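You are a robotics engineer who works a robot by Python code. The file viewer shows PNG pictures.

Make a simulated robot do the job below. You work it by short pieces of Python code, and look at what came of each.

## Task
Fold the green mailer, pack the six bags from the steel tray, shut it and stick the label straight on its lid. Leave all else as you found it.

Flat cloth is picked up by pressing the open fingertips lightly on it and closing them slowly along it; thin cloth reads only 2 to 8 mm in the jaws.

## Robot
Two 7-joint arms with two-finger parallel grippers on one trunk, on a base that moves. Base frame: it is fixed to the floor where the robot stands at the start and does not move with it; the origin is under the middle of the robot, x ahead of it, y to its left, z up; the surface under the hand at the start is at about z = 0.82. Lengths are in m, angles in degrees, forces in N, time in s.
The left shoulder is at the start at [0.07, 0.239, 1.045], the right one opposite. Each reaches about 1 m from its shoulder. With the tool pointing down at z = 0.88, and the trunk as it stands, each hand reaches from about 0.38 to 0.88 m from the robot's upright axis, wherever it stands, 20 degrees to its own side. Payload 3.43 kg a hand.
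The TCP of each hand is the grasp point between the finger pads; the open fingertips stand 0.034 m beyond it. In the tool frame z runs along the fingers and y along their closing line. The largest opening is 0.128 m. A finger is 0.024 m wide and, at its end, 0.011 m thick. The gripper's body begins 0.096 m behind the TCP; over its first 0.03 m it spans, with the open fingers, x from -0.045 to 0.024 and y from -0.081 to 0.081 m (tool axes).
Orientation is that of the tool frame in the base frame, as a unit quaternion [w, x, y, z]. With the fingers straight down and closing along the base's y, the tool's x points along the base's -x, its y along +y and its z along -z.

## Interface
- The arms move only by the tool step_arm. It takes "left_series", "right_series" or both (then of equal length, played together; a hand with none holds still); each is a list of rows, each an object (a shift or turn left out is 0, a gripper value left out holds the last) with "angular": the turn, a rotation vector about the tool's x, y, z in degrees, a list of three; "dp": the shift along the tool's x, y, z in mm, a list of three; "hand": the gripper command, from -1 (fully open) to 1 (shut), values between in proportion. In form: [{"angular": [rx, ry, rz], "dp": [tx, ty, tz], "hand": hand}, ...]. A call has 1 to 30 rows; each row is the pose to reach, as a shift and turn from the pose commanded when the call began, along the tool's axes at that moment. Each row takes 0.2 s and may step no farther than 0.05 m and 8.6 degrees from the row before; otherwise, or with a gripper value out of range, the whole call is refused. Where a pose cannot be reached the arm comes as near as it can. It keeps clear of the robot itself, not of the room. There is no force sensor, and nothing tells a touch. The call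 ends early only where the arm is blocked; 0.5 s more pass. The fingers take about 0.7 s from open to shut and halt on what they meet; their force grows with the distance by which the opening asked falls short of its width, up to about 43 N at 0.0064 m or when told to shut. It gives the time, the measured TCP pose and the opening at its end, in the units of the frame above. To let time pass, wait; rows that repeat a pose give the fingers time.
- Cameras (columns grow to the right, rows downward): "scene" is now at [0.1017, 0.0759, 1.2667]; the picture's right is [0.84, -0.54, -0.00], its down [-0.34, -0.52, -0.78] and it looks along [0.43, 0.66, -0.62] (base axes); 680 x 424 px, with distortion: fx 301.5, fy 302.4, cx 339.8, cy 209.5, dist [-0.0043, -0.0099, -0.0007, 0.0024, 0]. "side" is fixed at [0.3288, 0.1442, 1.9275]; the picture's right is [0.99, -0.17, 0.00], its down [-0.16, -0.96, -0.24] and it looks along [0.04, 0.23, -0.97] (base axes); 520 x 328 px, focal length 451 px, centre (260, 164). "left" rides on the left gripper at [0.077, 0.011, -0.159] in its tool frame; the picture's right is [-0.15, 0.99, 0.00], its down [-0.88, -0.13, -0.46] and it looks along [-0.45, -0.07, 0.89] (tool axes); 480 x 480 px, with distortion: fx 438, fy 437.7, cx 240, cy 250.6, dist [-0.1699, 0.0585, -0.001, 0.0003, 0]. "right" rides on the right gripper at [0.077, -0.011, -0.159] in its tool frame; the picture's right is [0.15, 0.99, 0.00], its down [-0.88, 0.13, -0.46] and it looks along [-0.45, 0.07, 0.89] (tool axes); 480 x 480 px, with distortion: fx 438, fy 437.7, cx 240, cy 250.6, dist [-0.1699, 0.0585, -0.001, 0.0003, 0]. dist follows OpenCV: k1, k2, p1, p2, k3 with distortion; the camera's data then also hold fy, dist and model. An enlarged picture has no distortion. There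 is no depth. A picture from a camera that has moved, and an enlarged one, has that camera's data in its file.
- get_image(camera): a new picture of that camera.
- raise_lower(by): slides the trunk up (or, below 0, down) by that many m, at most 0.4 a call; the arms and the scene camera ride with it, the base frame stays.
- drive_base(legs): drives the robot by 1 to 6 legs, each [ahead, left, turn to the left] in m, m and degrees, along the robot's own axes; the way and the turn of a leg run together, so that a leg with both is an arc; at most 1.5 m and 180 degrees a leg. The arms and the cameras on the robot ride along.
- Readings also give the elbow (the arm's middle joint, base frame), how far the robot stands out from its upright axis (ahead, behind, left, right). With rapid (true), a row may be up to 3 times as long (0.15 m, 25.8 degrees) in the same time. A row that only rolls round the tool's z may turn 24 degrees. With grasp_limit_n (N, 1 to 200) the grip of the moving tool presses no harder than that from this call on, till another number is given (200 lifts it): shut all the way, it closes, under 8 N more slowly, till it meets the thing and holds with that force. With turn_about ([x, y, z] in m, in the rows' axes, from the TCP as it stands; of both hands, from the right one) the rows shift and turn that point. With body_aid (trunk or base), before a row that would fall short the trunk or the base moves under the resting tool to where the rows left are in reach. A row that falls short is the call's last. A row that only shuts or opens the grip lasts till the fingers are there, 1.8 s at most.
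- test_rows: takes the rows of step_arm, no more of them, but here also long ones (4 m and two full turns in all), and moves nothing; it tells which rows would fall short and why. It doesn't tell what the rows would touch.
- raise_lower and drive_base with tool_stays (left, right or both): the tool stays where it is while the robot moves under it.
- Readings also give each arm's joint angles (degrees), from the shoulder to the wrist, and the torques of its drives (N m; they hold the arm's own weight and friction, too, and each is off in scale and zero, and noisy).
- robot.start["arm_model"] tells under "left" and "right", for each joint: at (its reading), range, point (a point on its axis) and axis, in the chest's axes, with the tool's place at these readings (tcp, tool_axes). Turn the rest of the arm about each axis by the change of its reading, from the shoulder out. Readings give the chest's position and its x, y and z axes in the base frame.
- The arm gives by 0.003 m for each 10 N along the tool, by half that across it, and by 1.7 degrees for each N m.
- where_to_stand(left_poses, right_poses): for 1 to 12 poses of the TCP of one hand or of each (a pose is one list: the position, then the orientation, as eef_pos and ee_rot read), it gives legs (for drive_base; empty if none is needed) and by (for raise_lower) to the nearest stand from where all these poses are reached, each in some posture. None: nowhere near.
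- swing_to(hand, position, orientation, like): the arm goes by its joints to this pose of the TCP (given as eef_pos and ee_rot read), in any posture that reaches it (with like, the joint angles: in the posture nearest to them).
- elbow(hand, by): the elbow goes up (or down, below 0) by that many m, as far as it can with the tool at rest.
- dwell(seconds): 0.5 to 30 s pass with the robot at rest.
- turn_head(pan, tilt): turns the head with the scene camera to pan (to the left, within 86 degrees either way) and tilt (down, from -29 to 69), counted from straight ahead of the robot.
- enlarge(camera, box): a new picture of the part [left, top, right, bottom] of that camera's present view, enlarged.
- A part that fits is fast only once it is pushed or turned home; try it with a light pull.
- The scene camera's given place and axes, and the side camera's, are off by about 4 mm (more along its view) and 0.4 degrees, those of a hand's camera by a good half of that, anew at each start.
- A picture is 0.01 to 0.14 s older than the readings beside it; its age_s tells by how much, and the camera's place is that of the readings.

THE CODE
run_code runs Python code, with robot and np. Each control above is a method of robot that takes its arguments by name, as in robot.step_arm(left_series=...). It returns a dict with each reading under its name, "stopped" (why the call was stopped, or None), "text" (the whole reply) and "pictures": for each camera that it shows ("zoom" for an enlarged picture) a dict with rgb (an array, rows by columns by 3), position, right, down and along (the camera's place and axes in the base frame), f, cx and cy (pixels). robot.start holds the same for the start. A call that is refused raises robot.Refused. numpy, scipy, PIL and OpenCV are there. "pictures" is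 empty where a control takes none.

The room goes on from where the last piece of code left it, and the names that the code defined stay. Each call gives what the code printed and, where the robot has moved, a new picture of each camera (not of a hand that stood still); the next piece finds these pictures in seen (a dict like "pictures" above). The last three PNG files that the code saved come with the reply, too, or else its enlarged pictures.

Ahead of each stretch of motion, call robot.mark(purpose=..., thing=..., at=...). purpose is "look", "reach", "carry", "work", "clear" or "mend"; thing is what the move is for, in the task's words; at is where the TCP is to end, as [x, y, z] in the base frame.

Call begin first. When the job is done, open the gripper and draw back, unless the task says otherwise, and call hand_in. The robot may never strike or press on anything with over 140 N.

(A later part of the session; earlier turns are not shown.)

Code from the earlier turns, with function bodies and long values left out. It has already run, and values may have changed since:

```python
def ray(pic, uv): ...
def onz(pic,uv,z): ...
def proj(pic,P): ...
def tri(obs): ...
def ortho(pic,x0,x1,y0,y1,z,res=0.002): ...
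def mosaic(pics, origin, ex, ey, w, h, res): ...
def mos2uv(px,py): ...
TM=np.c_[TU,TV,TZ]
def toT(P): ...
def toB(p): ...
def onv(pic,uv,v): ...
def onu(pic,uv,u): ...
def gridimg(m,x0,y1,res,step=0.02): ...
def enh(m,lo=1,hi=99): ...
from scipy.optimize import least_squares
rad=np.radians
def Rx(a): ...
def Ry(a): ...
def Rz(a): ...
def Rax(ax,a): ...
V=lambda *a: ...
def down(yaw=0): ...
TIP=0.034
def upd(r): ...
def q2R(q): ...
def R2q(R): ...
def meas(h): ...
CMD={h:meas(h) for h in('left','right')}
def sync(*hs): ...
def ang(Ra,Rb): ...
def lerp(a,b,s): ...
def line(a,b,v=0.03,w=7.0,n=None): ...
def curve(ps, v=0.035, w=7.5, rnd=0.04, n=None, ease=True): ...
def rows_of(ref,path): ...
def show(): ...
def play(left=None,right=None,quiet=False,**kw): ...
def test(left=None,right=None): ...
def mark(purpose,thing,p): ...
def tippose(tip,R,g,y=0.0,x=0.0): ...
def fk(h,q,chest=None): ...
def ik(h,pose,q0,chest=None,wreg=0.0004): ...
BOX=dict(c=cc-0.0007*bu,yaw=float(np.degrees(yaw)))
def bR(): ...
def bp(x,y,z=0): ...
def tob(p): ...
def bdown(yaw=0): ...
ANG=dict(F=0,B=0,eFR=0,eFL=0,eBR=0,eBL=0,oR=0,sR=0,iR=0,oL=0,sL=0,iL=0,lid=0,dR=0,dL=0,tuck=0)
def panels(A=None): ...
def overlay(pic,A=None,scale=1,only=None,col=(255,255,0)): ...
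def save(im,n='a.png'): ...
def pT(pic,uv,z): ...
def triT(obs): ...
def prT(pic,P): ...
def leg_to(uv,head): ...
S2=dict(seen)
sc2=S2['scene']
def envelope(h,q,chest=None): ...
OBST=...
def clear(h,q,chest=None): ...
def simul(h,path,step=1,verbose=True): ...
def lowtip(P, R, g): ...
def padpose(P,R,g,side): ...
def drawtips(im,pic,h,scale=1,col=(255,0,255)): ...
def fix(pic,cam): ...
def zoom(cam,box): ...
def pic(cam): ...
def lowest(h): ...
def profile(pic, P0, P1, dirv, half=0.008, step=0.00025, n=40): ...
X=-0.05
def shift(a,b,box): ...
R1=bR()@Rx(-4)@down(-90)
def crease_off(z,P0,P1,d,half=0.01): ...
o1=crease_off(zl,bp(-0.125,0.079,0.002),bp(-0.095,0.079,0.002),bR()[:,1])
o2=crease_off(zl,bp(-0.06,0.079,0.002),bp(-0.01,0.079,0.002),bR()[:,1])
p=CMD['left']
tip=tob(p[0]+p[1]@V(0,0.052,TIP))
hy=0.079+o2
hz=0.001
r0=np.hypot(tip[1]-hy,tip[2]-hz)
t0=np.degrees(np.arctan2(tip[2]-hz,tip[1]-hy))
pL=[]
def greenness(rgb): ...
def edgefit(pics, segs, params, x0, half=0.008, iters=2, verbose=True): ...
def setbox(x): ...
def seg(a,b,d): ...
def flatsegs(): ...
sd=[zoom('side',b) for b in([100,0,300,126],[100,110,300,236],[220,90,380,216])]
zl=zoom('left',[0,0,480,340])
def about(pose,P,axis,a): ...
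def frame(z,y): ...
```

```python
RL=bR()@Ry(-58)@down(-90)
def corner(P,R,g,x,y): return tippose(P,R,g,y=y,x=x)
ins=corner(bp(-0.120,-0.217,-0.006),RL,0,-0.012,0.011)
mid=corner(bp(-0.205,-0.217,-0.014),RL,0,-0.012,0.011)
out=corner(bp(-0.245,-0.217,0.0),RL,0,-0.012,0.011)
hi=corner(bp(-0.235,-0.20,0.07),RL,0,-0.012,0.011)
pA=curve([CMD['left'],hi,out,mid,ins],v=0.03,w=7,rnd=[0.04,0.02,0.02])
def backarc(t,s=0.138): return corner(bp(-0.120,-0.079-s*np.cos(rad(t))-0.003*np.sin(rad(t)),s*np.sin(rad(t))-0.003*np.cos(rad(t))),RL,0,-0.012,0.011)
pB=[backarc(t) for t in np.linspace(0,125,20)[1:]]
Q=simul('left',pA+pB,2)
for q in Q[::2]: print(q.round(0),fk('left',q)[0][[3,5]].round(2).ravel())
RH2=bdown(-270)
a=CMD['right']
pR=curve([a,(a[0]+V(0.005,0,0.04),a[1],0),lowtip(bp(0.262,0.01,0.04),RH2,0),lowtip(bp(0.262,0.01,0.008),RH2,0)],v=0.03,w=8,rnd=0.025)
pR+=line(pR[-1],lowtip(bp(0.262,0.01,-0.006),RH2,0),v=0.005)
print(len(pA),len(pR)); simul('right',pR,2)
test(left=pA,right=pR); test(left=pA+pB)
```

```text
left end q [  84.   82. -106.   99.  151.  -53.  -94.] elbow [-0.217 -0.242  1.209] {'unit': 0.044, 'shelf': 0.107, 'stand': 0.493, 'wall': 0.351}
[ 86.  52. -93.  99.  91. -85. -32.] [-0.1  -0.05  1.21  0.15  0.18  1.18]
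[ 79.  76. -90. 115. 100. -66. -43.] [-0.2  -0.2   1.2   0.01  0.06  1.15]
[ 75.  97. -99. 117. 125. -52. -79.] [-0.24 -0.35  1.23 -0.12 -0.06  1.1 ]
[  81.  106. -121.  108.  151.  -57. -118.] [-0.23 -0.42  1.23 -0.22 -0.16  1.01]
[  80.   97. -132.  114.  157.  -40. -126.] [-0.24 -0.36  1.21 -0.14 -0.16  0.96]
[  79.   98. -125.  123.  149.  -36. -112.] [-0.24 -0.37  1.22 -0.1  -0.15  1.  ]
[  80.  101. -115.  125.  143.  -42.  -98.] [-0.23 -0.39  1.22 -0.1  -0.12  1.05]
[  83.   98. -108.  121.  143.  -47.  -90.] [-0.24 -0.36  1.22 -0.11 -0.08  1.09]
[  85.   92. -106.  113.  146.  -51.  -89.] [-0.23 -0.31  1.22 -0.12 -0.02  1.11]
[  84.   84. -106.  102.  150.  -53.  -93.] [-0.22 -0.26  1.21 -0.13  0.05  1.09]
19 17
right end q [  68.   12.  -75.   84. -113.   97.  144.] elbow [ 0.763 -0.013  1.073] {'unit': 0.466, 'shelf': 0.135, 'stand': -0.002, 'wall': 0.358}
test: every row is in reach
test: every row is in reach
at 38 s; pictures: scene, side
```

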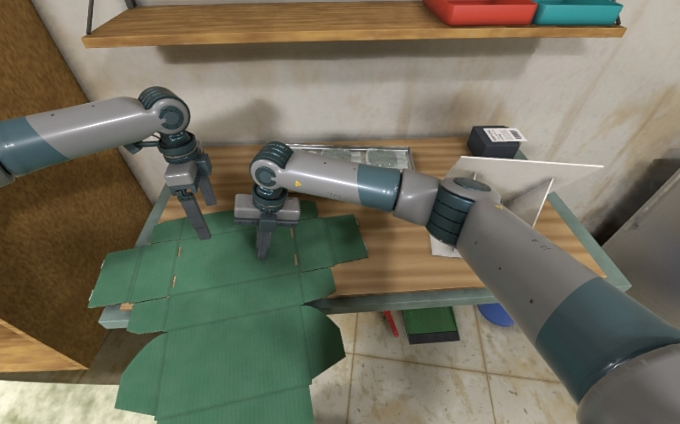

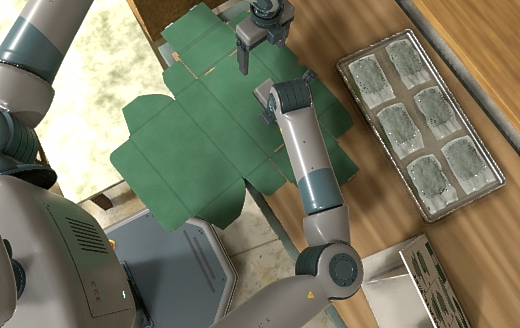

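```python
def envelope(h,q,chest=None):
    P,R=fk(h,q,chest); t=P[7]
    pts=[(t+R@V(x,y,z),0.005) for x in(-.045,.03) for y in(-.085,0,.085) for z in(-.096,-.15)]+[(t+R@V(0,y,.034),0.012) for y in(-.07,0,.07)]+[(t+R@V(.085,0,-.175),0.03),(P[5],0.045),(t+R@V(0,0,-.18),0.04)]
    pts+=[(P[3]+(P[5]-P[3])*s,0.052-0.018*s) for s in np.linspace(0,1,8)]+[(P[1]+(P[3]-P[1])*s,0.055) for s in np.linspace(0.3,1,5)]
    return pts
eS=V(0.982,-0.187,0); sb=V(0.732,0.2706,0.84); stp=V(0.7075,0.128,1.098); sf=V(0.7015,0.0834,0.84)
STAND=np.array([sb+(stp-sb)*a+eS*b for a in np.linspace(0,1,12) for b in np.linspace(0,0.27,12)]+[sf+(sb+(stp-sb)*0.8-sf)*a+eS*b for a in np.linspace(0,1,10) for b in(0.05,0.22)])
OBST.pop('stand',None)
def clear(h,q,chest=None):
    out={}; E=envelope(h,q,chest)
    for n,(a,b) in OBST.items():
        out[n]=min(np.linalg.norm(np.maximum(0,np.maximum(a-p,p-b)))-r for p,r in E)
    out['stand']=min(np.linalg.norm(STAND-p,axis=1).min()-r for p,r in E)
    return out
simul('right',pR,2)
pA1=curve([CMD['left'],hi,out],v=0.03,w=7,rnd=0.04)
mark('reach','lid of the mailer',out[0])
r=play(left=pA1,right=pR,grasp_limit_n=30)
```

```text
right end q [  68.   12.  -75.   84. -113.   97.  144.] elbow [ 0.763 -0.013  1.073] {'unit': 0.466, 'shelf': 0.155, 'wall': 0.358, 'stand': 0.042}
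left p [-0.024  -0.1442  0.8409] err mm [-0.  -0.8 -1.9] rot err [-0.1  0.1 -0.1] gap 0.0 elbow [-0.237 -0.393  1.224] q [73.3, 101.6, -123.1, 105.1, 158.4, -53.3, -129.3]
right p [0.4784 0.1694 0.8684] err mm [-0.7  0.5  5.4] rot err [ 0.4 -0.1  0.1] gap 0.0 elbow [ 0.768 -0.014  1.076] q [68.6, 12.8, -75.5, 84.6, -112.2, 96.6, 145.0]
at 41 s; pictures: scene, right, left, side
```

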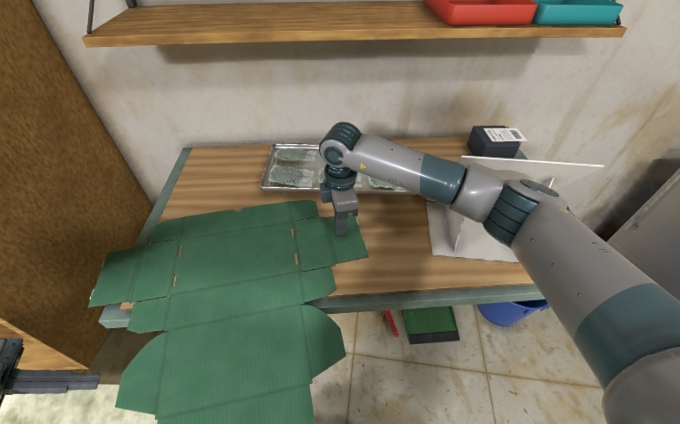

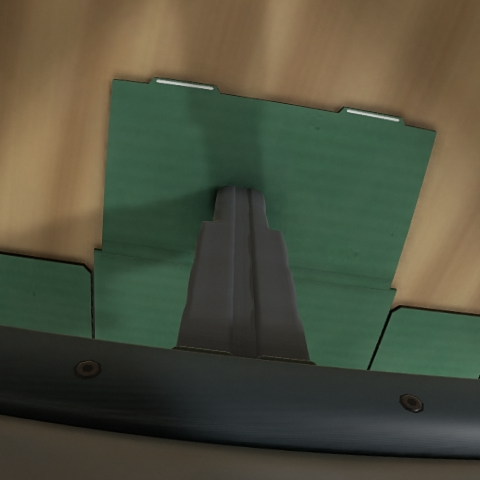

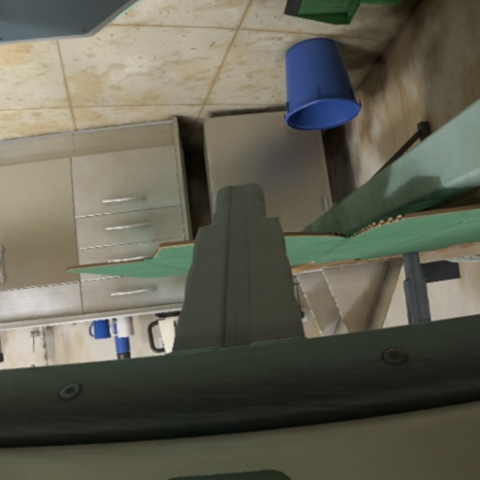

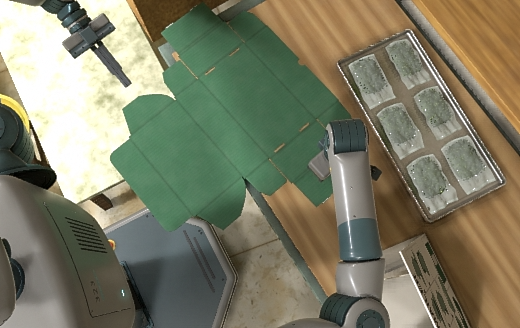

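```python
zl=zoom('left',[50,100,400,400]); print(toT(zl['position']))
save(overlay(zl,scale=2,only=['lid','dL','tuck','eBL']),'a.png')
```

```text
[-0.1992 -0.1585  0.8619]
at 41 s; pictures: a.png
```

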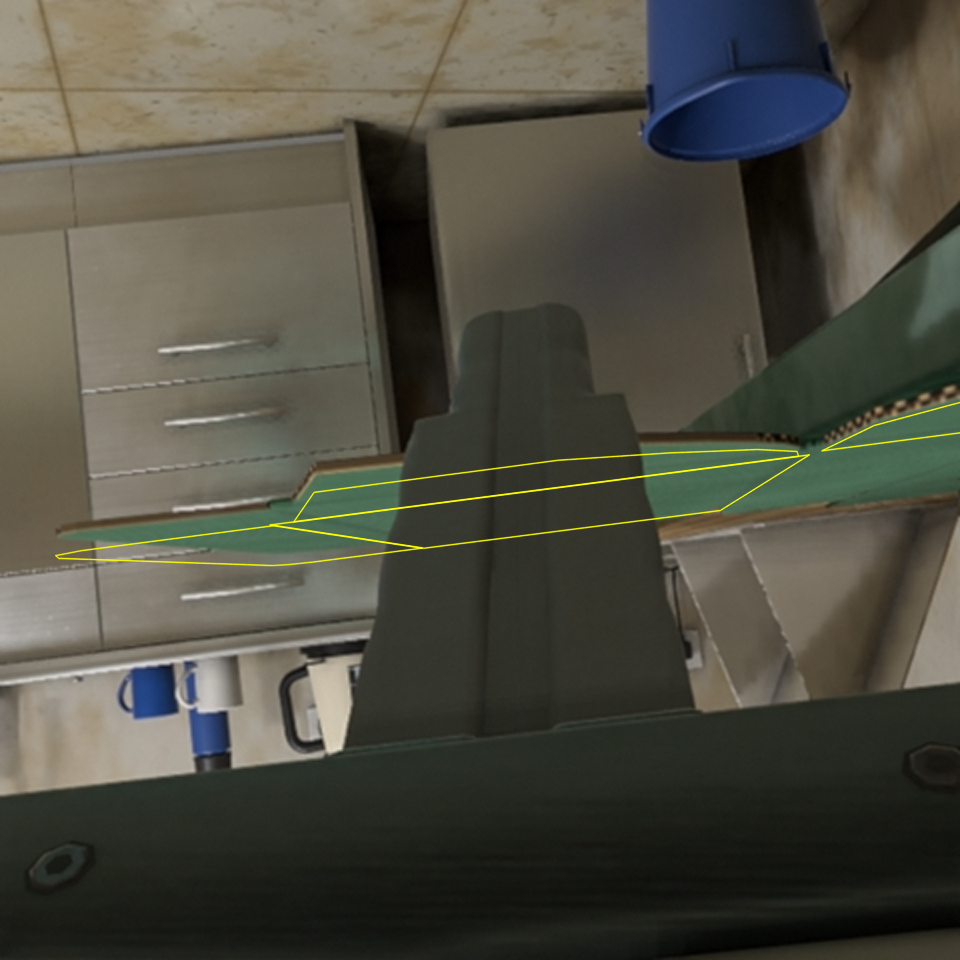

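```python
a=CMD['right']; g=0.09
pR=curve([a,(a[0]+V(0,0,0.035),a[1],0.01),lowtip(bp(-0.01,0.005,0.03),RH2,g),lowtip(bp(-0.01,0.005,0.006),RH2,g)],v=0.035,rnd=0.02)
pR+=line(pR[-1],lowtip(bp(-0.01,0.005,-0.008),RH2,g),v=0.005)
simul('right',pR,3)
mark('reach','green mailer',pR[-1][0])
mid=corner(bp(-0.208,-0.217,-0.018),RL,0,-0.012,0.011)
r=play(right=pR,left=[CMD['left']]*(len(pR)-4)+line(CMD['left'],mid,n=4))
ins=corner(bp(-0.120,-0.217,-0.007),RL,0,-0.012,0.011)
pL=line(CMD['left'],ins,v=0.015)+[backarc(t) for t in (2,7,14,22,30,38,46,54,62,68)]
mark('work','back wall of the mailer',pL[-1][0])
r=play(left=pL)
```

```text
right end q [  69.  -21.  -80.   54. -116.   92.  150.] elbow [ 0.512 -0.027  1.097] {'unit': 0.409, 'shelf': 0.161, 'wall': 0.358, 'stand': 0.045}
left p [ 0.0132 -0.1383  0.823 ] err mm [ 0.6 -0.1 -1.8] rot err [-0.1  0.1 -0.2] gap 0.0 elbow [-0.238 -0.37   1.218] q [72.8, 98.0, -125.9, 108.6, 160.5, -46.0, -130.9]
right p [0.208  0.1264 0.8692] err mm [-2.5  0.9  8.2] rot err [ 0.   0.2 -0. ] gap 0.0898 elbow [ 0.516 -0.025  1.1  ] q [70.5, -21.0, -79.7, 55.1, -114.9, 93.0, 151.1]
left p [ 0.088  -0.0447  0.9667] err mm [ 0.1 -1.7 -3. ] rot err [-0.4  0.5 -0.2] gap 0.0 elbow [-0.238 -0.358  1.222] q [76.0, 97.8, -99.6, 121.8, 143.1, -47.3, -88.8]
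right p [0.2101 0.1268 0.8688] err mm [-0.4  1.3  7.8] rot err [ 0.1 -0.1  0.2] gap 0.0897 elbow [ 0.513 -0.024  1.101] q [70.9, -21.1, -79.6, 55.1, -114.7, 93.4, 150.7]
at 48 s; pictures: scene, right, left, side
```

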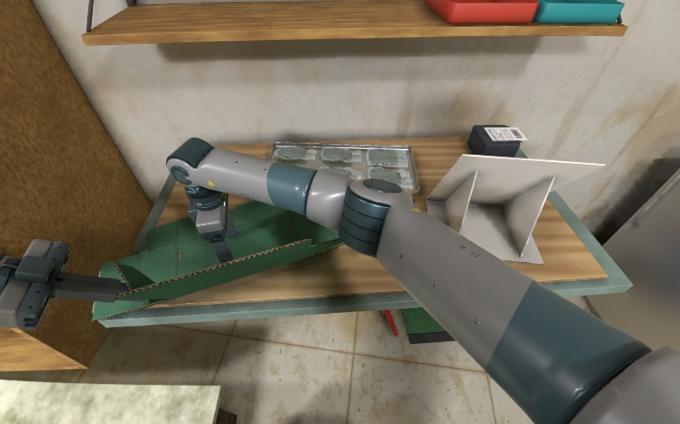

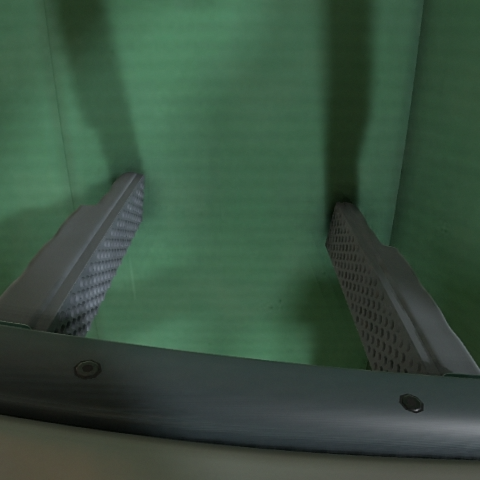

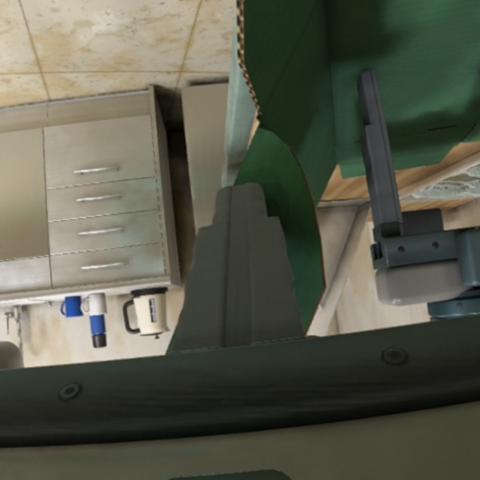

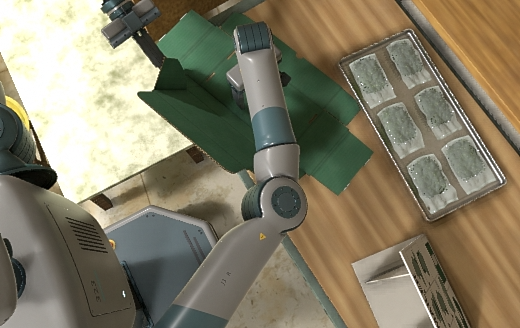

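```python
sd=[zoom('side',b) for b in([120,0,300,114],[120,80,320,206],[250,80,400,200])]
def flat2(): return [s for i,s in enumerate(flatsegs()) if i%8 in(0,1,2,3,5)]
x=edgefit(sd,flat2,setbox,[0.235,0.135,15],half=0.02,iters=4)
ANG.update(B=68,lid=0,dL=45)
z=zoom('side',[120,0,390,210]); save(overlay(z,scale=2),'a.png')
save(overlay(pic('left'),scale=2),'b.png'); save(overlay(pic('scene'),scale=2),'c.png')
```

```text
fit [ 0.2264  0.1332 16.8967] 8 res mm [0.3 0.5 0.5 0.3 0.1 0.8 0.7 0.6]
at 48 s; pictures: a.png, b.png, c.png
```

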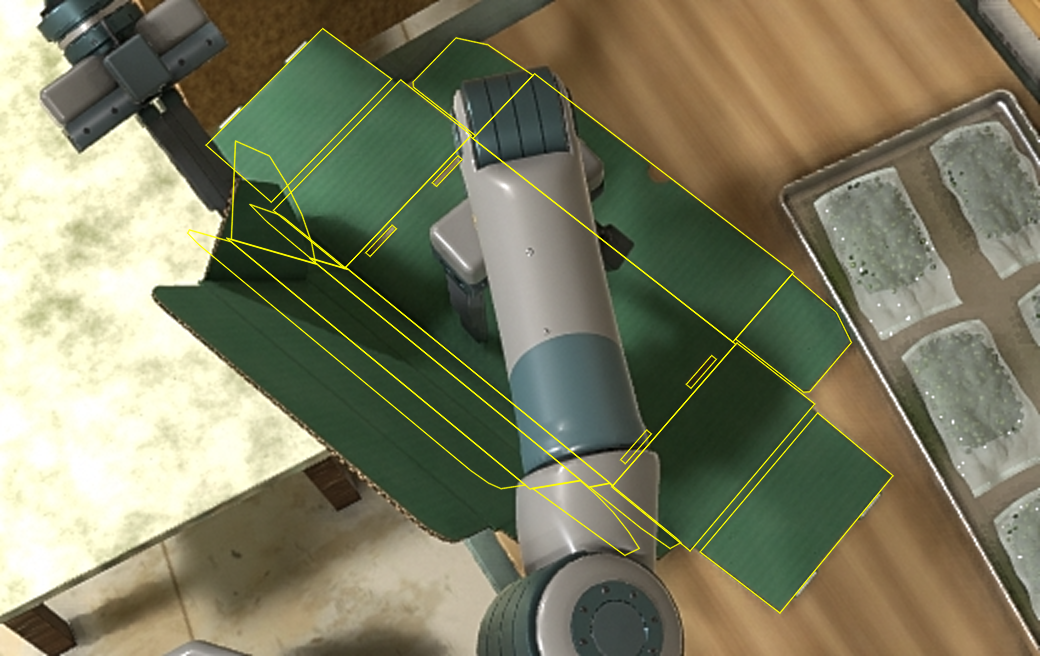

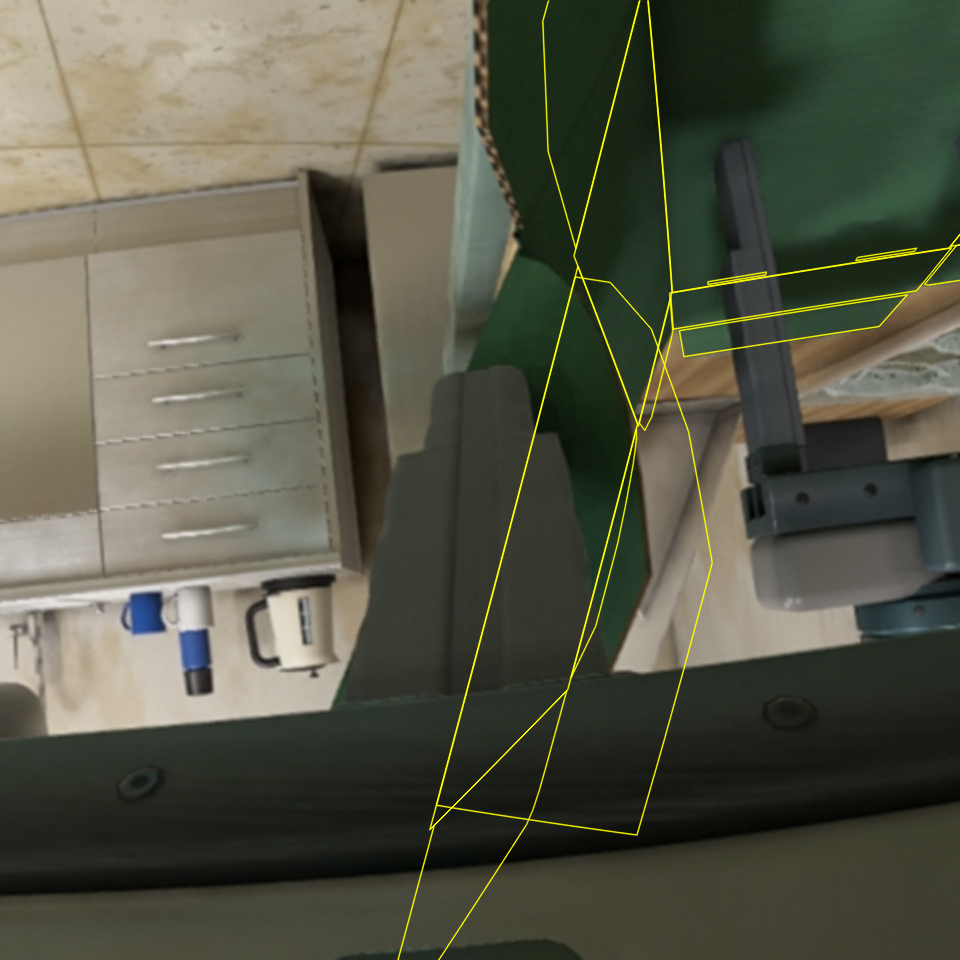

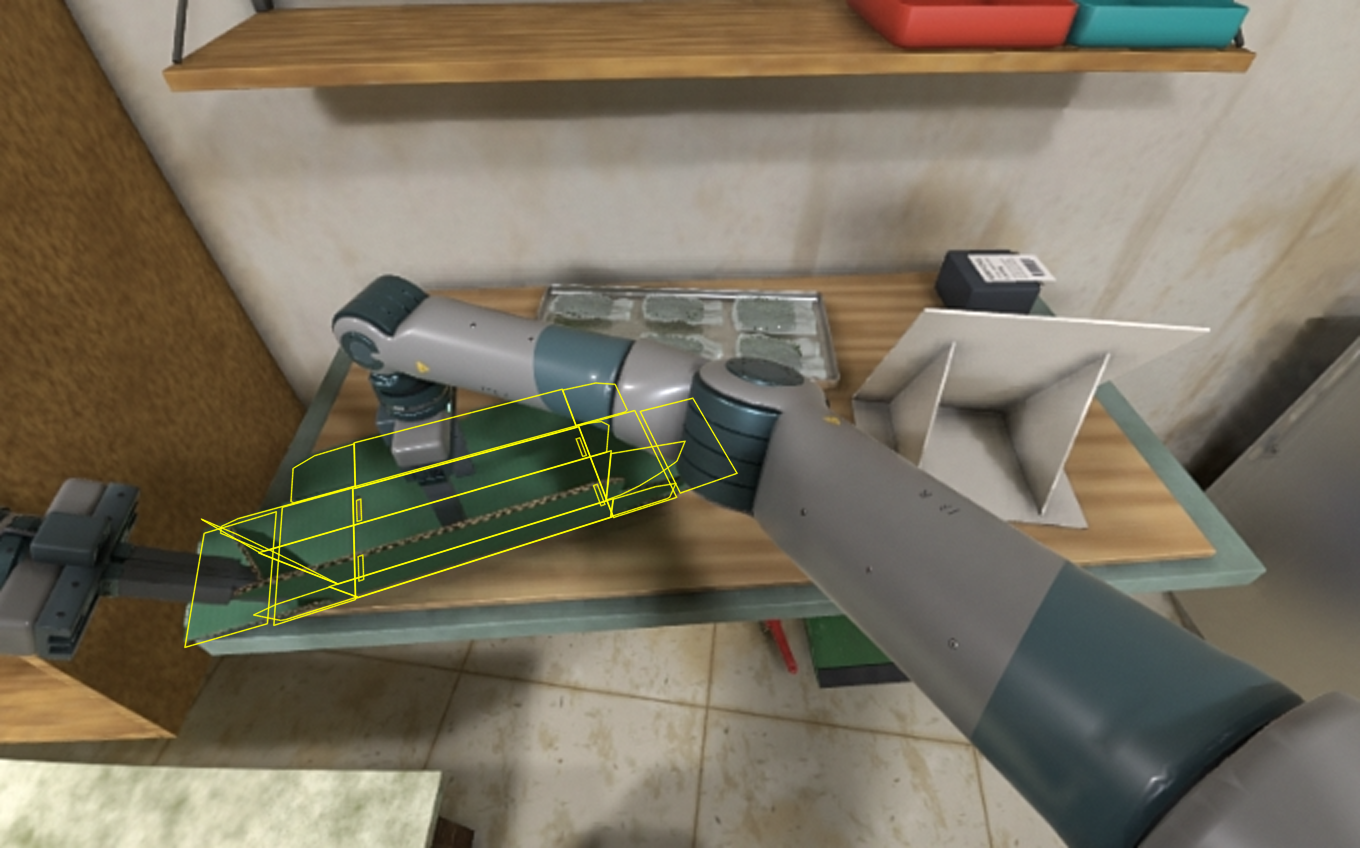

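```python
sdz=z; lf=pic('left'); scn=pic('scene')
def ptfit(obs,keys,x0,box=False):
    # obs: (pic, uv, panel, vertex index or (i,j) edge)
    def f(x):
        if box: setbox(x[-3:])
        P=panels(dict(zip(keys,x))); out=[]
        for pc,uv,n,i in obs:
            d=ray(pc,uv)[0]@TM; o=toT(pc['position'])
            if isinstance(i,tuple):
                a,b=P[n][i[0]],P[n][i[1]]; m=np.cross(b-a,d); out.append((a-o)@m/np.linalg.norm(m))
            else:
                r=P[n][i]-o; out+=list(r-d*(r@d))
        return np.array(out)*1000
    s=least_squares(f,list(x0)+([BOX['c'][0],BOX['c'][1],BOX['yaw']] if box else []),x_scale=[1]*len(keys)+([.002,.002,1] if box else [])); f(s.x)
    print(dict(zip(keys,s.x.round(1))),s.x[len(keys):],'res',s.fun.round(1)); return dict(zip(keys,s.x))
h2=lambda x,y:((x+.5)/2-.5,(y+.5)/2-.5)
obs=[(lf,h2(519,243),'B',3),(sdz,h2(205,281),'lid',3),(sdz,h2(300,412),'tuck',(4,5)),(scn,h2(420,532),'tuck',(4,5)),(sdz,h2(228,214),'dL',5),(lf,h2(650,575),'dL',4),(lf,h2(481,60),'eBL',(3,4))]
A=ptfit(obs,['B','lid','tuck','dL','eBL'],[55,0,0,50,0]); ANG.update(A)
save(overlay(sdz,scale=2),'a.png'); save(overlay(lf,scale=2),'b.png')
print('bench leg',triT([(sdz,h2(345,508)),(scn,h2(474,832))]))
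for zz in(0.1,0.2,0.3,0.4): print(zz,pT(scn,[h2(441,772),h2(0,761)],zz).round(2).ravel(),pT(sdz,[h2(320,450),h2(0,615)],zz).round(2).ravel())
```

```text
{'B': np.float64(55.7), 'lid': np.float64(1.4), 'tuck': np.float64(15.0), 'dL': np.float64(70.0), 'eBL': np.float64(1.4)} [] res [ -0.4  -2.   -1.7   2.5 -12.6  -1.4  -0.1   0.1  -9.1  13.3   5.6   1.   -3.9   2.3  -0. ]
bench leg (array([ 0.0887, -0.0799,  0.1473]), array([0.0051, 0.0051]))
0.1 [-0.01  0.04  0.1  -0.93  0.11  0.1 ] [-0.01 -0.07  0.1  -0.04 -0.54  0.1 ]
0.2 [ 0.02  0.01  0.2  -0.82  0.07  0.2 ] [ 0.03 -0.07  0.2  -0.   -0.51  0.2 ]
0.3 [ 0.06 -0.02  0.3  -0.72  0.04  0.3 ] [ 0.06 -0.07  0.3   0.03 -0.49  0.3 ]
0.4 [ 0.09 -0.04  0.4  -0.62  0.01  0.4 ] [ 0.09 -0.07  0.4   0.07 -0.46  0.4 ]
at 48 s; pictures: a.png, b.png
```

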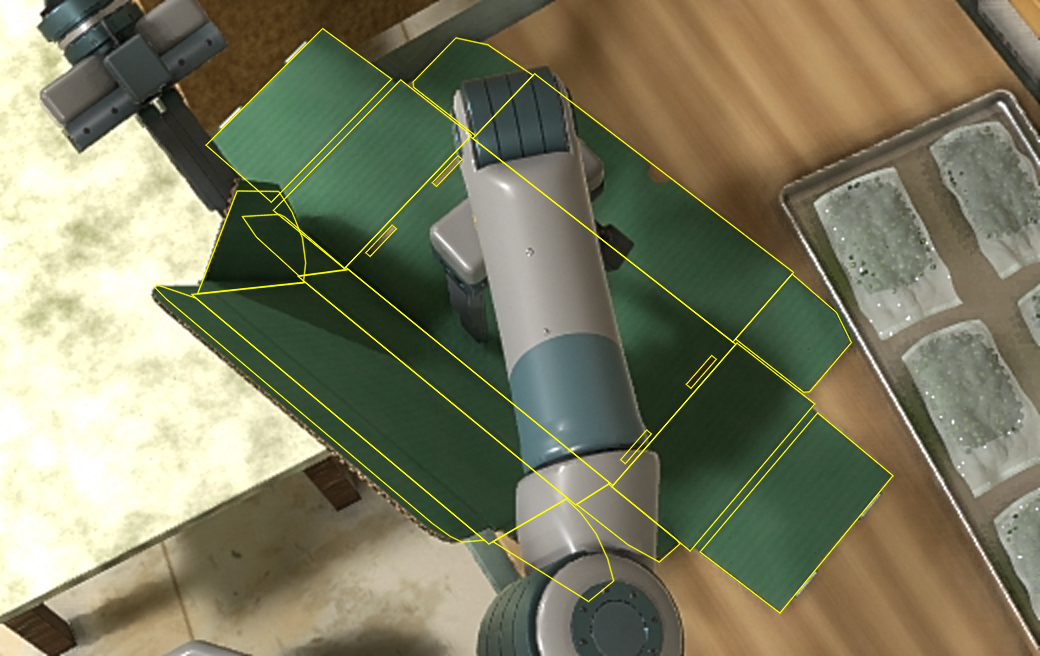

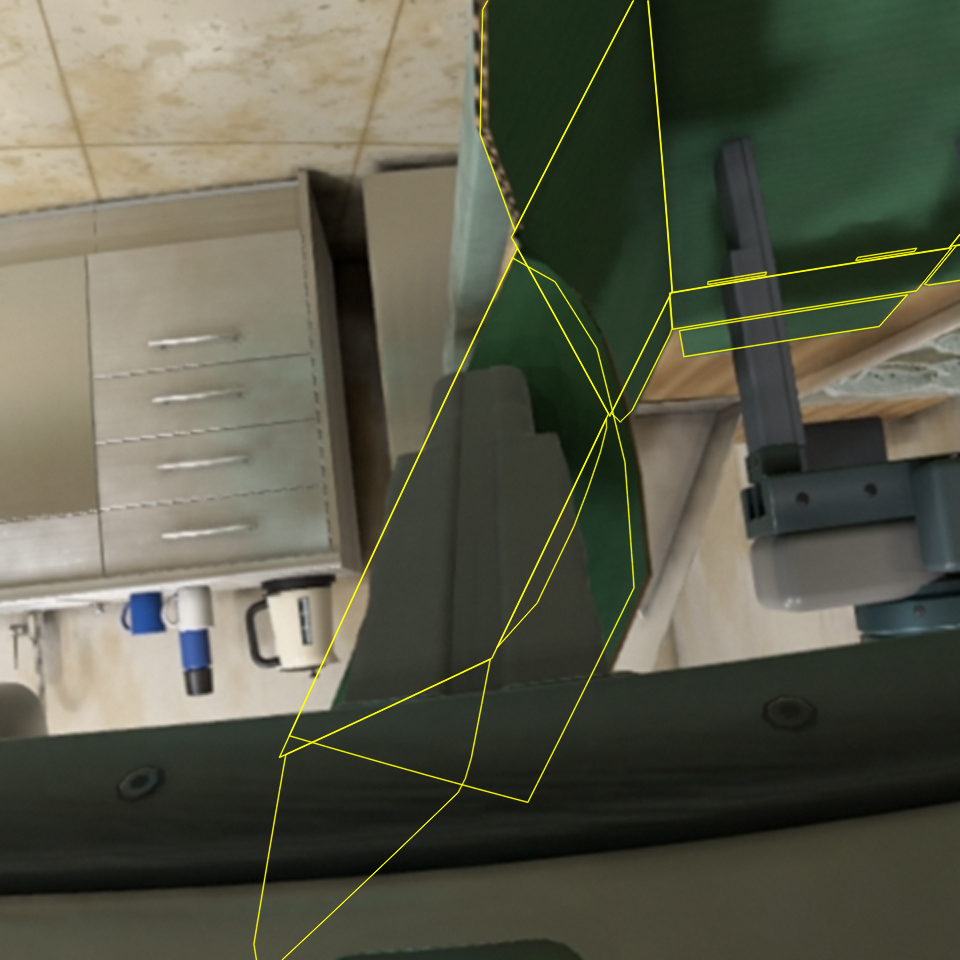

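```python
OBST['bench']=(V(-1.0,-0.7,0),V(0.12,-0.04,0.48))
p=CMD['left']; tip=p[0]+p[1]@V(-0.012,0.011,TIP); print(tob(tip))
t1=(p[0]+bR()@V(-0.03,-0.02,-0.005),p[1],0); t2=(p[0]+bR()@V(-0.085,-0.01,0.02),p[1],0)
pL=curve([p,t1,t2],v=0.02)
mark('clear','lid of the mailer',t2[0])
r=play(left=pL)
```

```text
[-0.1473 -0.1229  0.1268]
left p [ 0.0099 -0.0783  0.9895] err mm [ 0.4 -1.  -0.2] rot err [-0.1  0.1 -0. ] gap 0.0 elbow [-0.234 -0.422  1.239] q [80.8, 106.3, -101.7, 115.3, 146.6, -60.9, -95.9]
right p [0.2101 0.1268 0.8688] err mm [-0.4  1.3  7.8] rot err [0.  0.  0.2] gap 0.0897 elbow [ 0.515 -0.025  1.104] q [70.5, -21.2, -79.9, 54.6, -114.9, 92.9, 150.4]
at 50 s; pictures: scene, left, side
```

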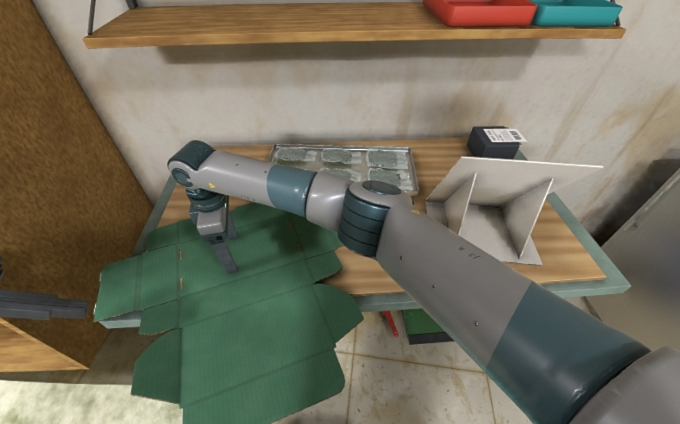

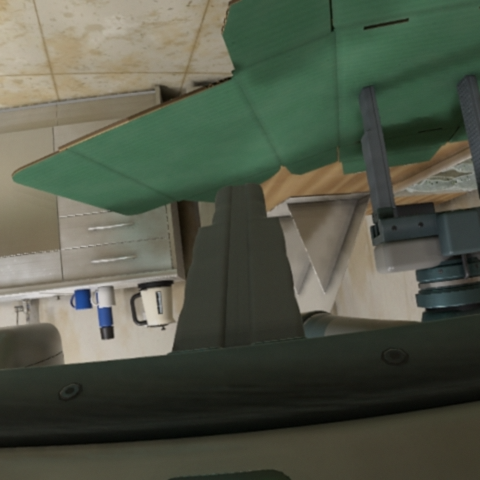

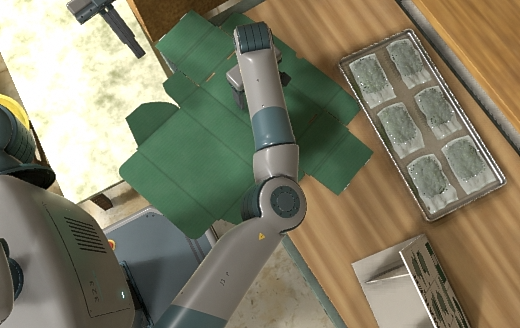

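```python
sdz=zoom('side',[110,20,390,240]); lf=pic('left'); scn=pic('scene')
obs=[(lf,(233,72),'B',3),(lf,(57,151),'dL',5),(scn,(132,383),'dL',5),(scn,(335,348),'lid',2),(scn,(181,393),'lid',3),(scn,(363,316),'dR',5)]
A=ptfit(obs,['B','lid','dL','dR'],[20,0,20,0]); ANG.update(A); ANG.update(tuck=0,eBL=0)
save(overlay(sdz,scale=2),'a.png'); save(overlay(lf,scale=2),'b.png'); save(overlay(scn,scale=2),'c.png')
```

```text
{'B': np.float64(7.0), 'lid': np.float64(11.3), 'dL': np.float64(24.2), 'dR': np.float64(-3.6)} [] res [ -2.   -1.1  -4.    3.3   5.4   4.1  -4.9 -11.9  -0.6   2.1   9.9   3.5  -5.2 -15.8  -1.8   3.7  -0.4   0.3]
at 50 s; pictures: a.png, b.png, c.png
```

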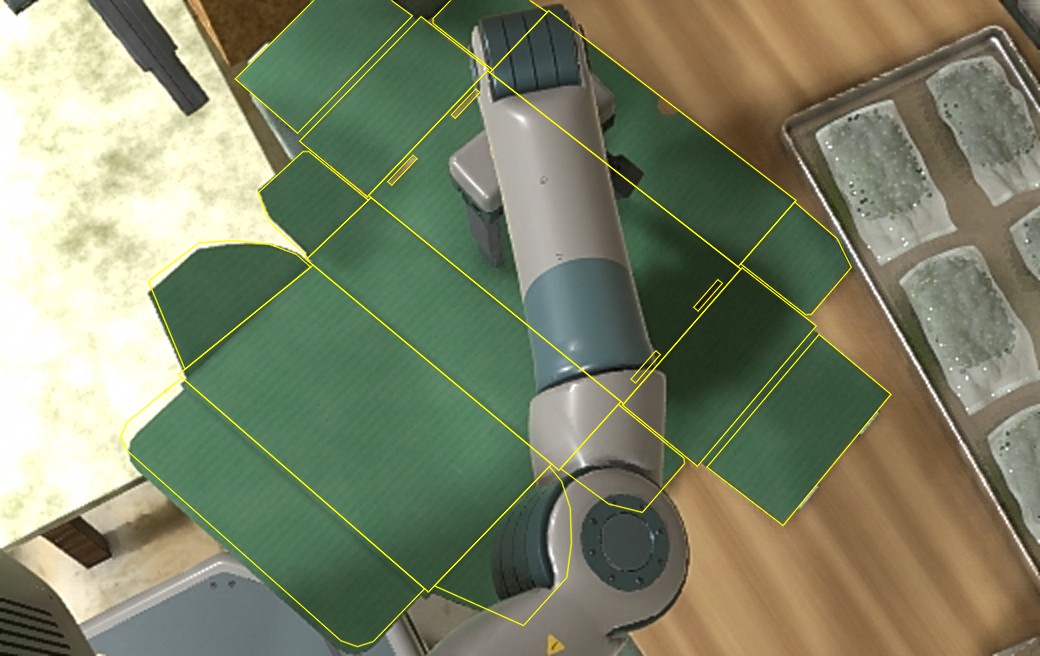

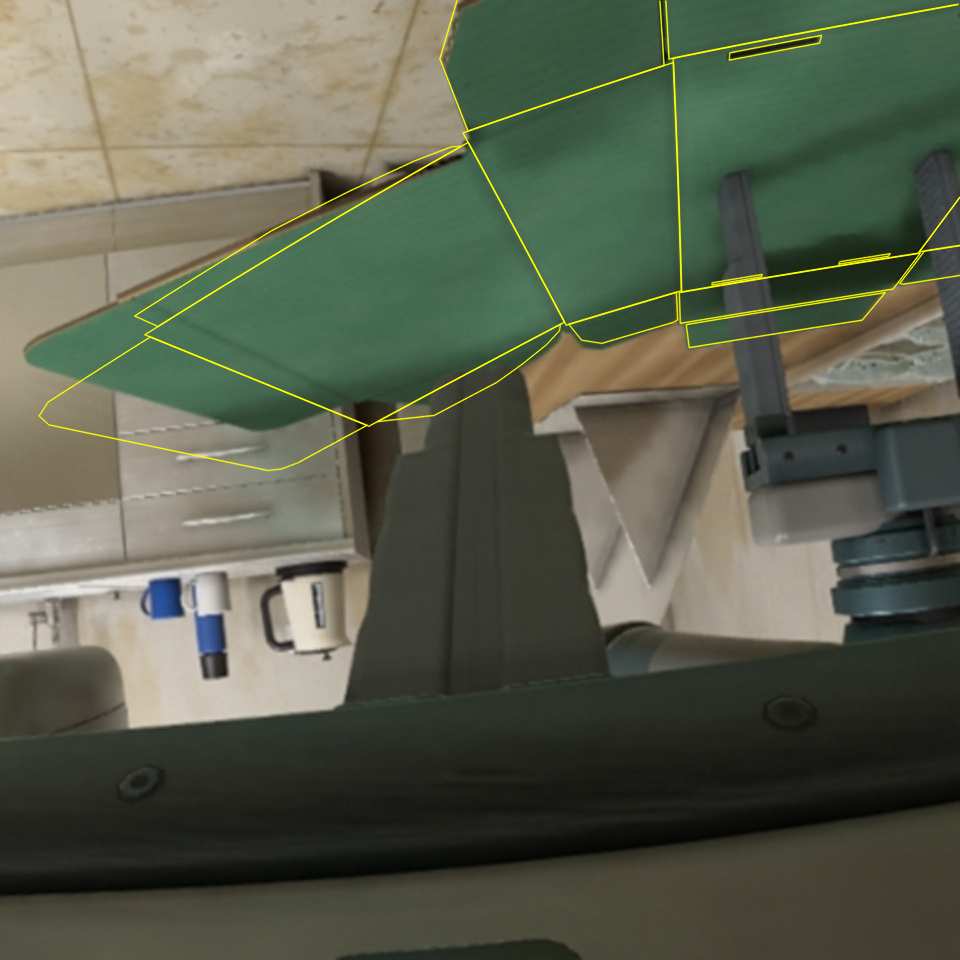

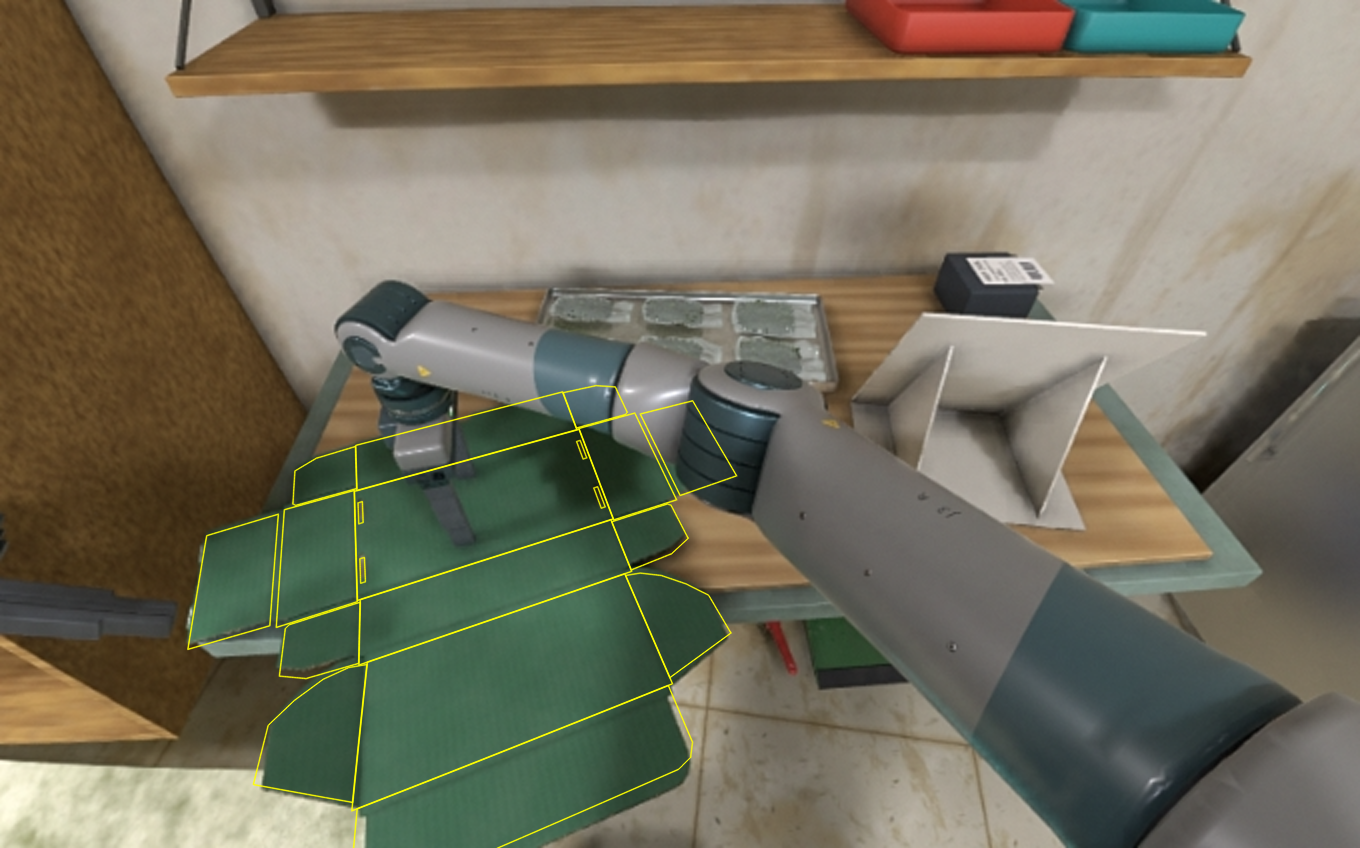

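```python
obs=[(lf,h2(467,143),'B',3),(lf,h2(118,301),'dL',5),(lf,h2(25,355),'tuck',6),(lf,h2(345,402),'lid',2),(sdz,h2(152,293),'dL',5),(sdz,h2(131,452),'tuck',6),(sdz,h2(203,246),'dL',4)]
A=ptfit(obs,['B','lid','dL','tuck'],[10,0,25,0]); ANG.update(A)
def earpinch(t,phi,flip,g=0.0,back=0.0,x=-0.152,s=0.045,off=0.0):
    d=V(np.cos(rad(phi)),np.sin(rad(phi)),0); R0=frame(d,[0,0,flip])
    p=tippose(V(x,-0.079-s,-0.0015+off)-d*back,R0,g)
    p=about(p,V(0,-0.079,0),[1,0,0],-t)
    return (BOX['c']+bR()@p[0],bR()@p[1],g)
for phi in(15,30,45):
    for flip in(1,-1):
        st=earpinch(12,phi,flip,0.07,0.12)
        path=curve([CMD['left'],st],v=0.04,w=8)+line(st,earpinch(12,phi,flip),v=0.04)+[earpinch(t,phi,flip) for t in range(20,141,8)]
        print('==',phi,flip,len(path)); Q=simul('left',path,3)
        print(np.array(Q).round(0)[[len(Q)//3,len(Q)//2,-3]])
        test(left=path)
```

```text
{'B': np.float64(8.9), 'lid': np.float64(0.6), 'dL': np.float64(31.7), 'tuck': np.float64(0.2)} [] res [-0.7 -0.9 -1.5  1.   1.4  1.5 -0.7 -1.1 -0.5  0.4  9.7 -1.2 -1.2 -2.9  0.8 -1.7 -3.8  1.2  0.1 -5.   0. ]
== 15 1 30
ik err 4 0.2667345666581443 [ 147.  147. -147.  106.  125.  -72. -167.]
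ik err 5 0.37192855721824974 [ 150.  147. -147.  112.  116.  -71. -140.]
ik err 6 0.21282651059541785 [ 156.  147. -147.  112.  112.  -76. -112.]
ik err 7 0.17674977049032647 [ 164.  147. -147.  108.  110.  -86.  -85.]
ik err 8 0.2726208081053807 [ 170.  147. -147.  104.  109.  -93.  -61.]
ik err 9 0.5157773204627681 [ 170.  147. -147.  101.  110.  -93.  -40.]
ik err 10 0.6833410512893581 [ 170.  147. -147.   98.  112.  -94.  -27.]
left end q [ 170.  147. -147.   98.  112.  -94.  -27.] elbow [-0.058 -0.381  0.878] {'unit': 0.057, 'shelf': 0.381, 'wall': 0.537, 'bench': 0.292, 'stand': 0.639}
[[ 141.  145. -144.   99.  135.  -76. -172.]
 [ 150.  147. -147.  112.  116.  -71. -140.]
 [ 170.  147. -147.  104.  109.  -93.  -61.]]
test: left hand would fall short: row 11, 12, 13, 14, 15, 16, 17, 18, 19, 20, 21, 22, 23, 24, 25, 26, 27, 28, 29, 30 (row 11: joint 2, 7 at its end (1 is at the shoulder); short by 0.004 m and 2.0 degrees; another posture of the arm reaches the last pose; with body_aid the robot looks for a place from which the rows are in reach)
== 15 -1 35
ik err 3 0.1676656959726417 [ 112.  112. -147.  103.  164.  -64.  -56.]
ik err 4 0.3591595071748019 [ 112.  118. -147.  105.  164.  -59.  -37.]
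ik err 6 0.5201503131080809 [ 148.  147. -147.  111.  119.  -70.   21.]
ik err 7 0.30783111370109384 [ 152.  147. -147.  112.  115.  -72.   49.]
ik err 8 0.1854149082185258 [ 158.  147. -147.  111.  111.  -79.   77.]
ik err 9 0.1946783633311779 [ 167.  147. -147.  107.  109.  -89.  104.]
ik err 10 0.345643138216036 [ 170.  147. -147.  103.  109.  -93.  126.]
ik err 11 0.6015367329088035 [ 170.  147. -147.  100.  111.  -94.  147.]
ik err 12 0.6836431280736069 [ 170.  147. -147.   98.  112.  -94.  153.]
left end q [ 170.  147. -147.   98.  112.  -94.  153.] elbow [-0.058 -0.381  0.878] {'unit': 0.057, 'shelf': 0.377, 'wall': 0.539, 'bench': 0.279, 'stand': 0.639}
[[ 112.  118. -147.  105.  164.  -59.  -37.]
 [ 148.  147. -147.  111.  119.  -70.   21.]
 [ 170.  147. -147.  103.  109.  -93.  126.]]
test: left hand would fall short: row 8, 9, 10, 11, 12, 13, 14, 15, 16, 17, 18, 19, 20, 21, 22, 23, 24, 25, 26, 27, 28, 29, 30 (row 8: joint 3, 5 at its end (1 is at the shoulder); short by 0.007 m and 5.0 degrees; another posture of the arm reaches the last pose; with body_aid the robot looks for a place from which the rows are in reach)
== 30 1 30
ik err 3 0.10524304131510491 [ 126.  147. -143.  114.  135.  -53. -172.]
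ik err 4 0.34518359218046 [ 135.  147. -147.  118.  124.  -51. -165.]
ik err 5 0.32778321686752554 [ 142.  147. -147.  123.  107.  -54. -132.]
ik err 6 0.060565435118180695 [ 151.  147. -147.  123.   98.  -66. -100.]
ik err 7 0.031487854540983094 [ 165.  147. -147.  118.   96.  -87.  -73.]
ik err 8 0.3340456440476013 [ 170.  146. -147.  112.   99.  -95.  -54.]
ik err 9 0.7368050179302329 [ 170.  146. -147.  106.  104.  -96.  -37.]
ik err 10 0.9707109169470779 [ 170.  147. -147.  102.  107.  -97.  -26.]
left end q [ 170.  147. -147.  102.  107.  -97.  -26.] elbow [-0.059 -0.381  0.879] {'unit': 0.068, 'shelf': 0.379, 'wall': 0.543, 'bench': 0.304, 'stand': 0.629}
[[ 126.  147. -143.  114.  135.  -53. -172.]
 [ 142.  147. -147.  123.  107.  -54. -132.]
 [ 170.  146. -147.  112.   99.  -95.  -54.]]
test: left hand would fall short: row 10, 11, 12, 13, 14, 15, 16, 17, 18, 19, 22, 23, 24, 25, 26, 27, 28, 29, 30 (row 10: joint 2, 7 at its end (1 is at the shoulder); short by 0.005 m and 3.0 degrees; another posture of the arm reaches the last pose; with body_aid the robot looks for a place from which the rows are in reach)
== 30 -1 35
ik err 6 0.5657318380288295 [ 139.  147. -147.  120.  115.  -52.   26.]
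ik err 7 0.22121376940480916 [ 144.  147. -147.  124.  103.  -57.   59.]
ik err 8 0.01870295487380889 [ 156.  147. -147.  122.   96.  -73.   90.]
ik err 9 0.08009170366056019 [ 170.  147. -147.  115.   96.  -93.  114.]
ik err 10 0.4733080958195296 [ 170.  146. -147.  110.  101.  -95.  131.]
ik err 11 0.858668818191288 [ 170.  146. -147.  104.  106.  -97.  149.]
ik err 12 0.9709998592166827 [ 170.  147. -147.  102.  107.  -97.  154.]
left end q [ 170.  147. -147.  102.  107.  -97.  154.] elbow [-0.059 -0.381  0.879] {'unit': 0.068, 'shelf': 0.378, 'wall': 0.538, 'bench': 0.293, 'stand': 0.628}
[[ 126.  140. -147.  110.  147.  -58.  -24.]
 [ 139.  147. -147.  120.  115.  -52.   26.]
 [ 170.  146. -147.  110.  101.  -95.  131.]]
test: left hand would fall short: row 15, 16, 17, 18, 19, 20, 21, 22, 23, 24, 25, 26, 27, 28, 29, 30 (row 15: joint 2, 3 at its end (1 is at the shoulder); short by 0.035 m and 0.0 degrees; another posture of the arm reaches the last pose; with body_aid the robot looks for a place from which the rows are in reach)
== 45 1 31
ik err 4 0.3973067839400944 [ 118.  147. -147.  128.  129.  -30. -171.]
ik err 5 0.560499191553972 [ 134.  147. -147.  132.   94.  -40. -127.]
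ik err 6 0.16184303459900368 [ 144.  147. -147.  136.   78.  -56.  -90.]
ik err 7 0.04268149336183063 [ 163.  147. -147.  131.   80.  -86.  -67.]
ik err 8 0.37856992074704054 [ 170.  145. -147.  122.   88.  -97.  -53.]
ik err 9 0.867783519562439 [ 170.  143. -147.  114.   97.  -99.  -40.]
ik err 10 1.3102878262151023 [ 170.  144. -147.  106.  104. -101.  -25.]
ik err 11 1.310287822443008 [ 170.  144. -147.  106.  104. -101.  -25.]
left end q [ 170.  144. -147.  106.  104. -101.  -25.] elbow [-0.076 -0.378  0.892] {'unit': 0.07, 'shelf': 0.363, 'wall': 0.55, 'bench': 0.313, 'stand': 0.629}
[[ 118.  147. -147.  128.  129.  -30. -171.]
 [ 144.  147. -147.  136.   78.  -56.  -90.]
 [ 170.  143. -147.  114.   97.  -99.  -40.]]
test: left hand would fall short: row 11, 12, 13, 14, 15, 16, 17, 18, 19, 20, 21, 22, 23, 24, 25, 26, 27, 28, 29, 30 (row 11: joint 2, 3, 7 at its end (1 is at the shoulder); short by 0.014 m and 7.0 degrees; another posture of the arm reaches the last pose; with body_aid the robot looks for a place from which the rows are in reach)
== 45 -1 36
ik err 5 0.24386584419837534 [ 113.  147. -147.  126.  147.  -33.  -14.]
ik err 6 0.5395989367392356 [ 125.  147. -147.  129.  113.  -33.   26.]
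ik err 7 0.41248251766637023 [ 136.  147. -147.  134.   87.  -43.   67.]
ik err 8 0.07745347160108908 [ 149.  147. -147.  135.   77.  -65.   99.]
ik err 9 0.09093067465654488 [ 169.  147. -147.  128.   82.  -95.  118.]
ik err 10 0.5436841126636011 [ 170.  144. -147.  119.   91.  -98.  131.]
ik err 11 1.0237054221377373 [ 170.  143. -147.  111.   99. -100.  145.]
ik err 12 1.310567981497362 [ 170.  144. -147.  106.  104. -101.  155.]
left end q [ 170.  144. -147.  106.  104. -101.  155.] elbow [-0.076 -0.378  0.892] {'unit': 0.07, 'shelf': 0.365, 'wall': 0.546, 'bench': 0.315, 'stand': 0.632}
[[ 120.  145. -147.  120.  149.  -45.  -33.]
 [ 125.  147. -147.  129.  113.  -33.   26.]
 [ 170.  144. -147.  119.   91.  -98.  131.]]
test: left hand would fall short: row 12, 13, 14, 15, 16, 17, 18, 19, 20, 21, 22, 23, 24, 25, 26, 27, 28, 29, 30 (row 12: joint 2, 3 at its end (1 is at the shoulder); short by 0.006 m and 4.0 degrees; another posture of the arm reaches the last pose; with body_aid the robot looks for a place from which the rows are in reach)
at 50 s; pictures: scene, side
```

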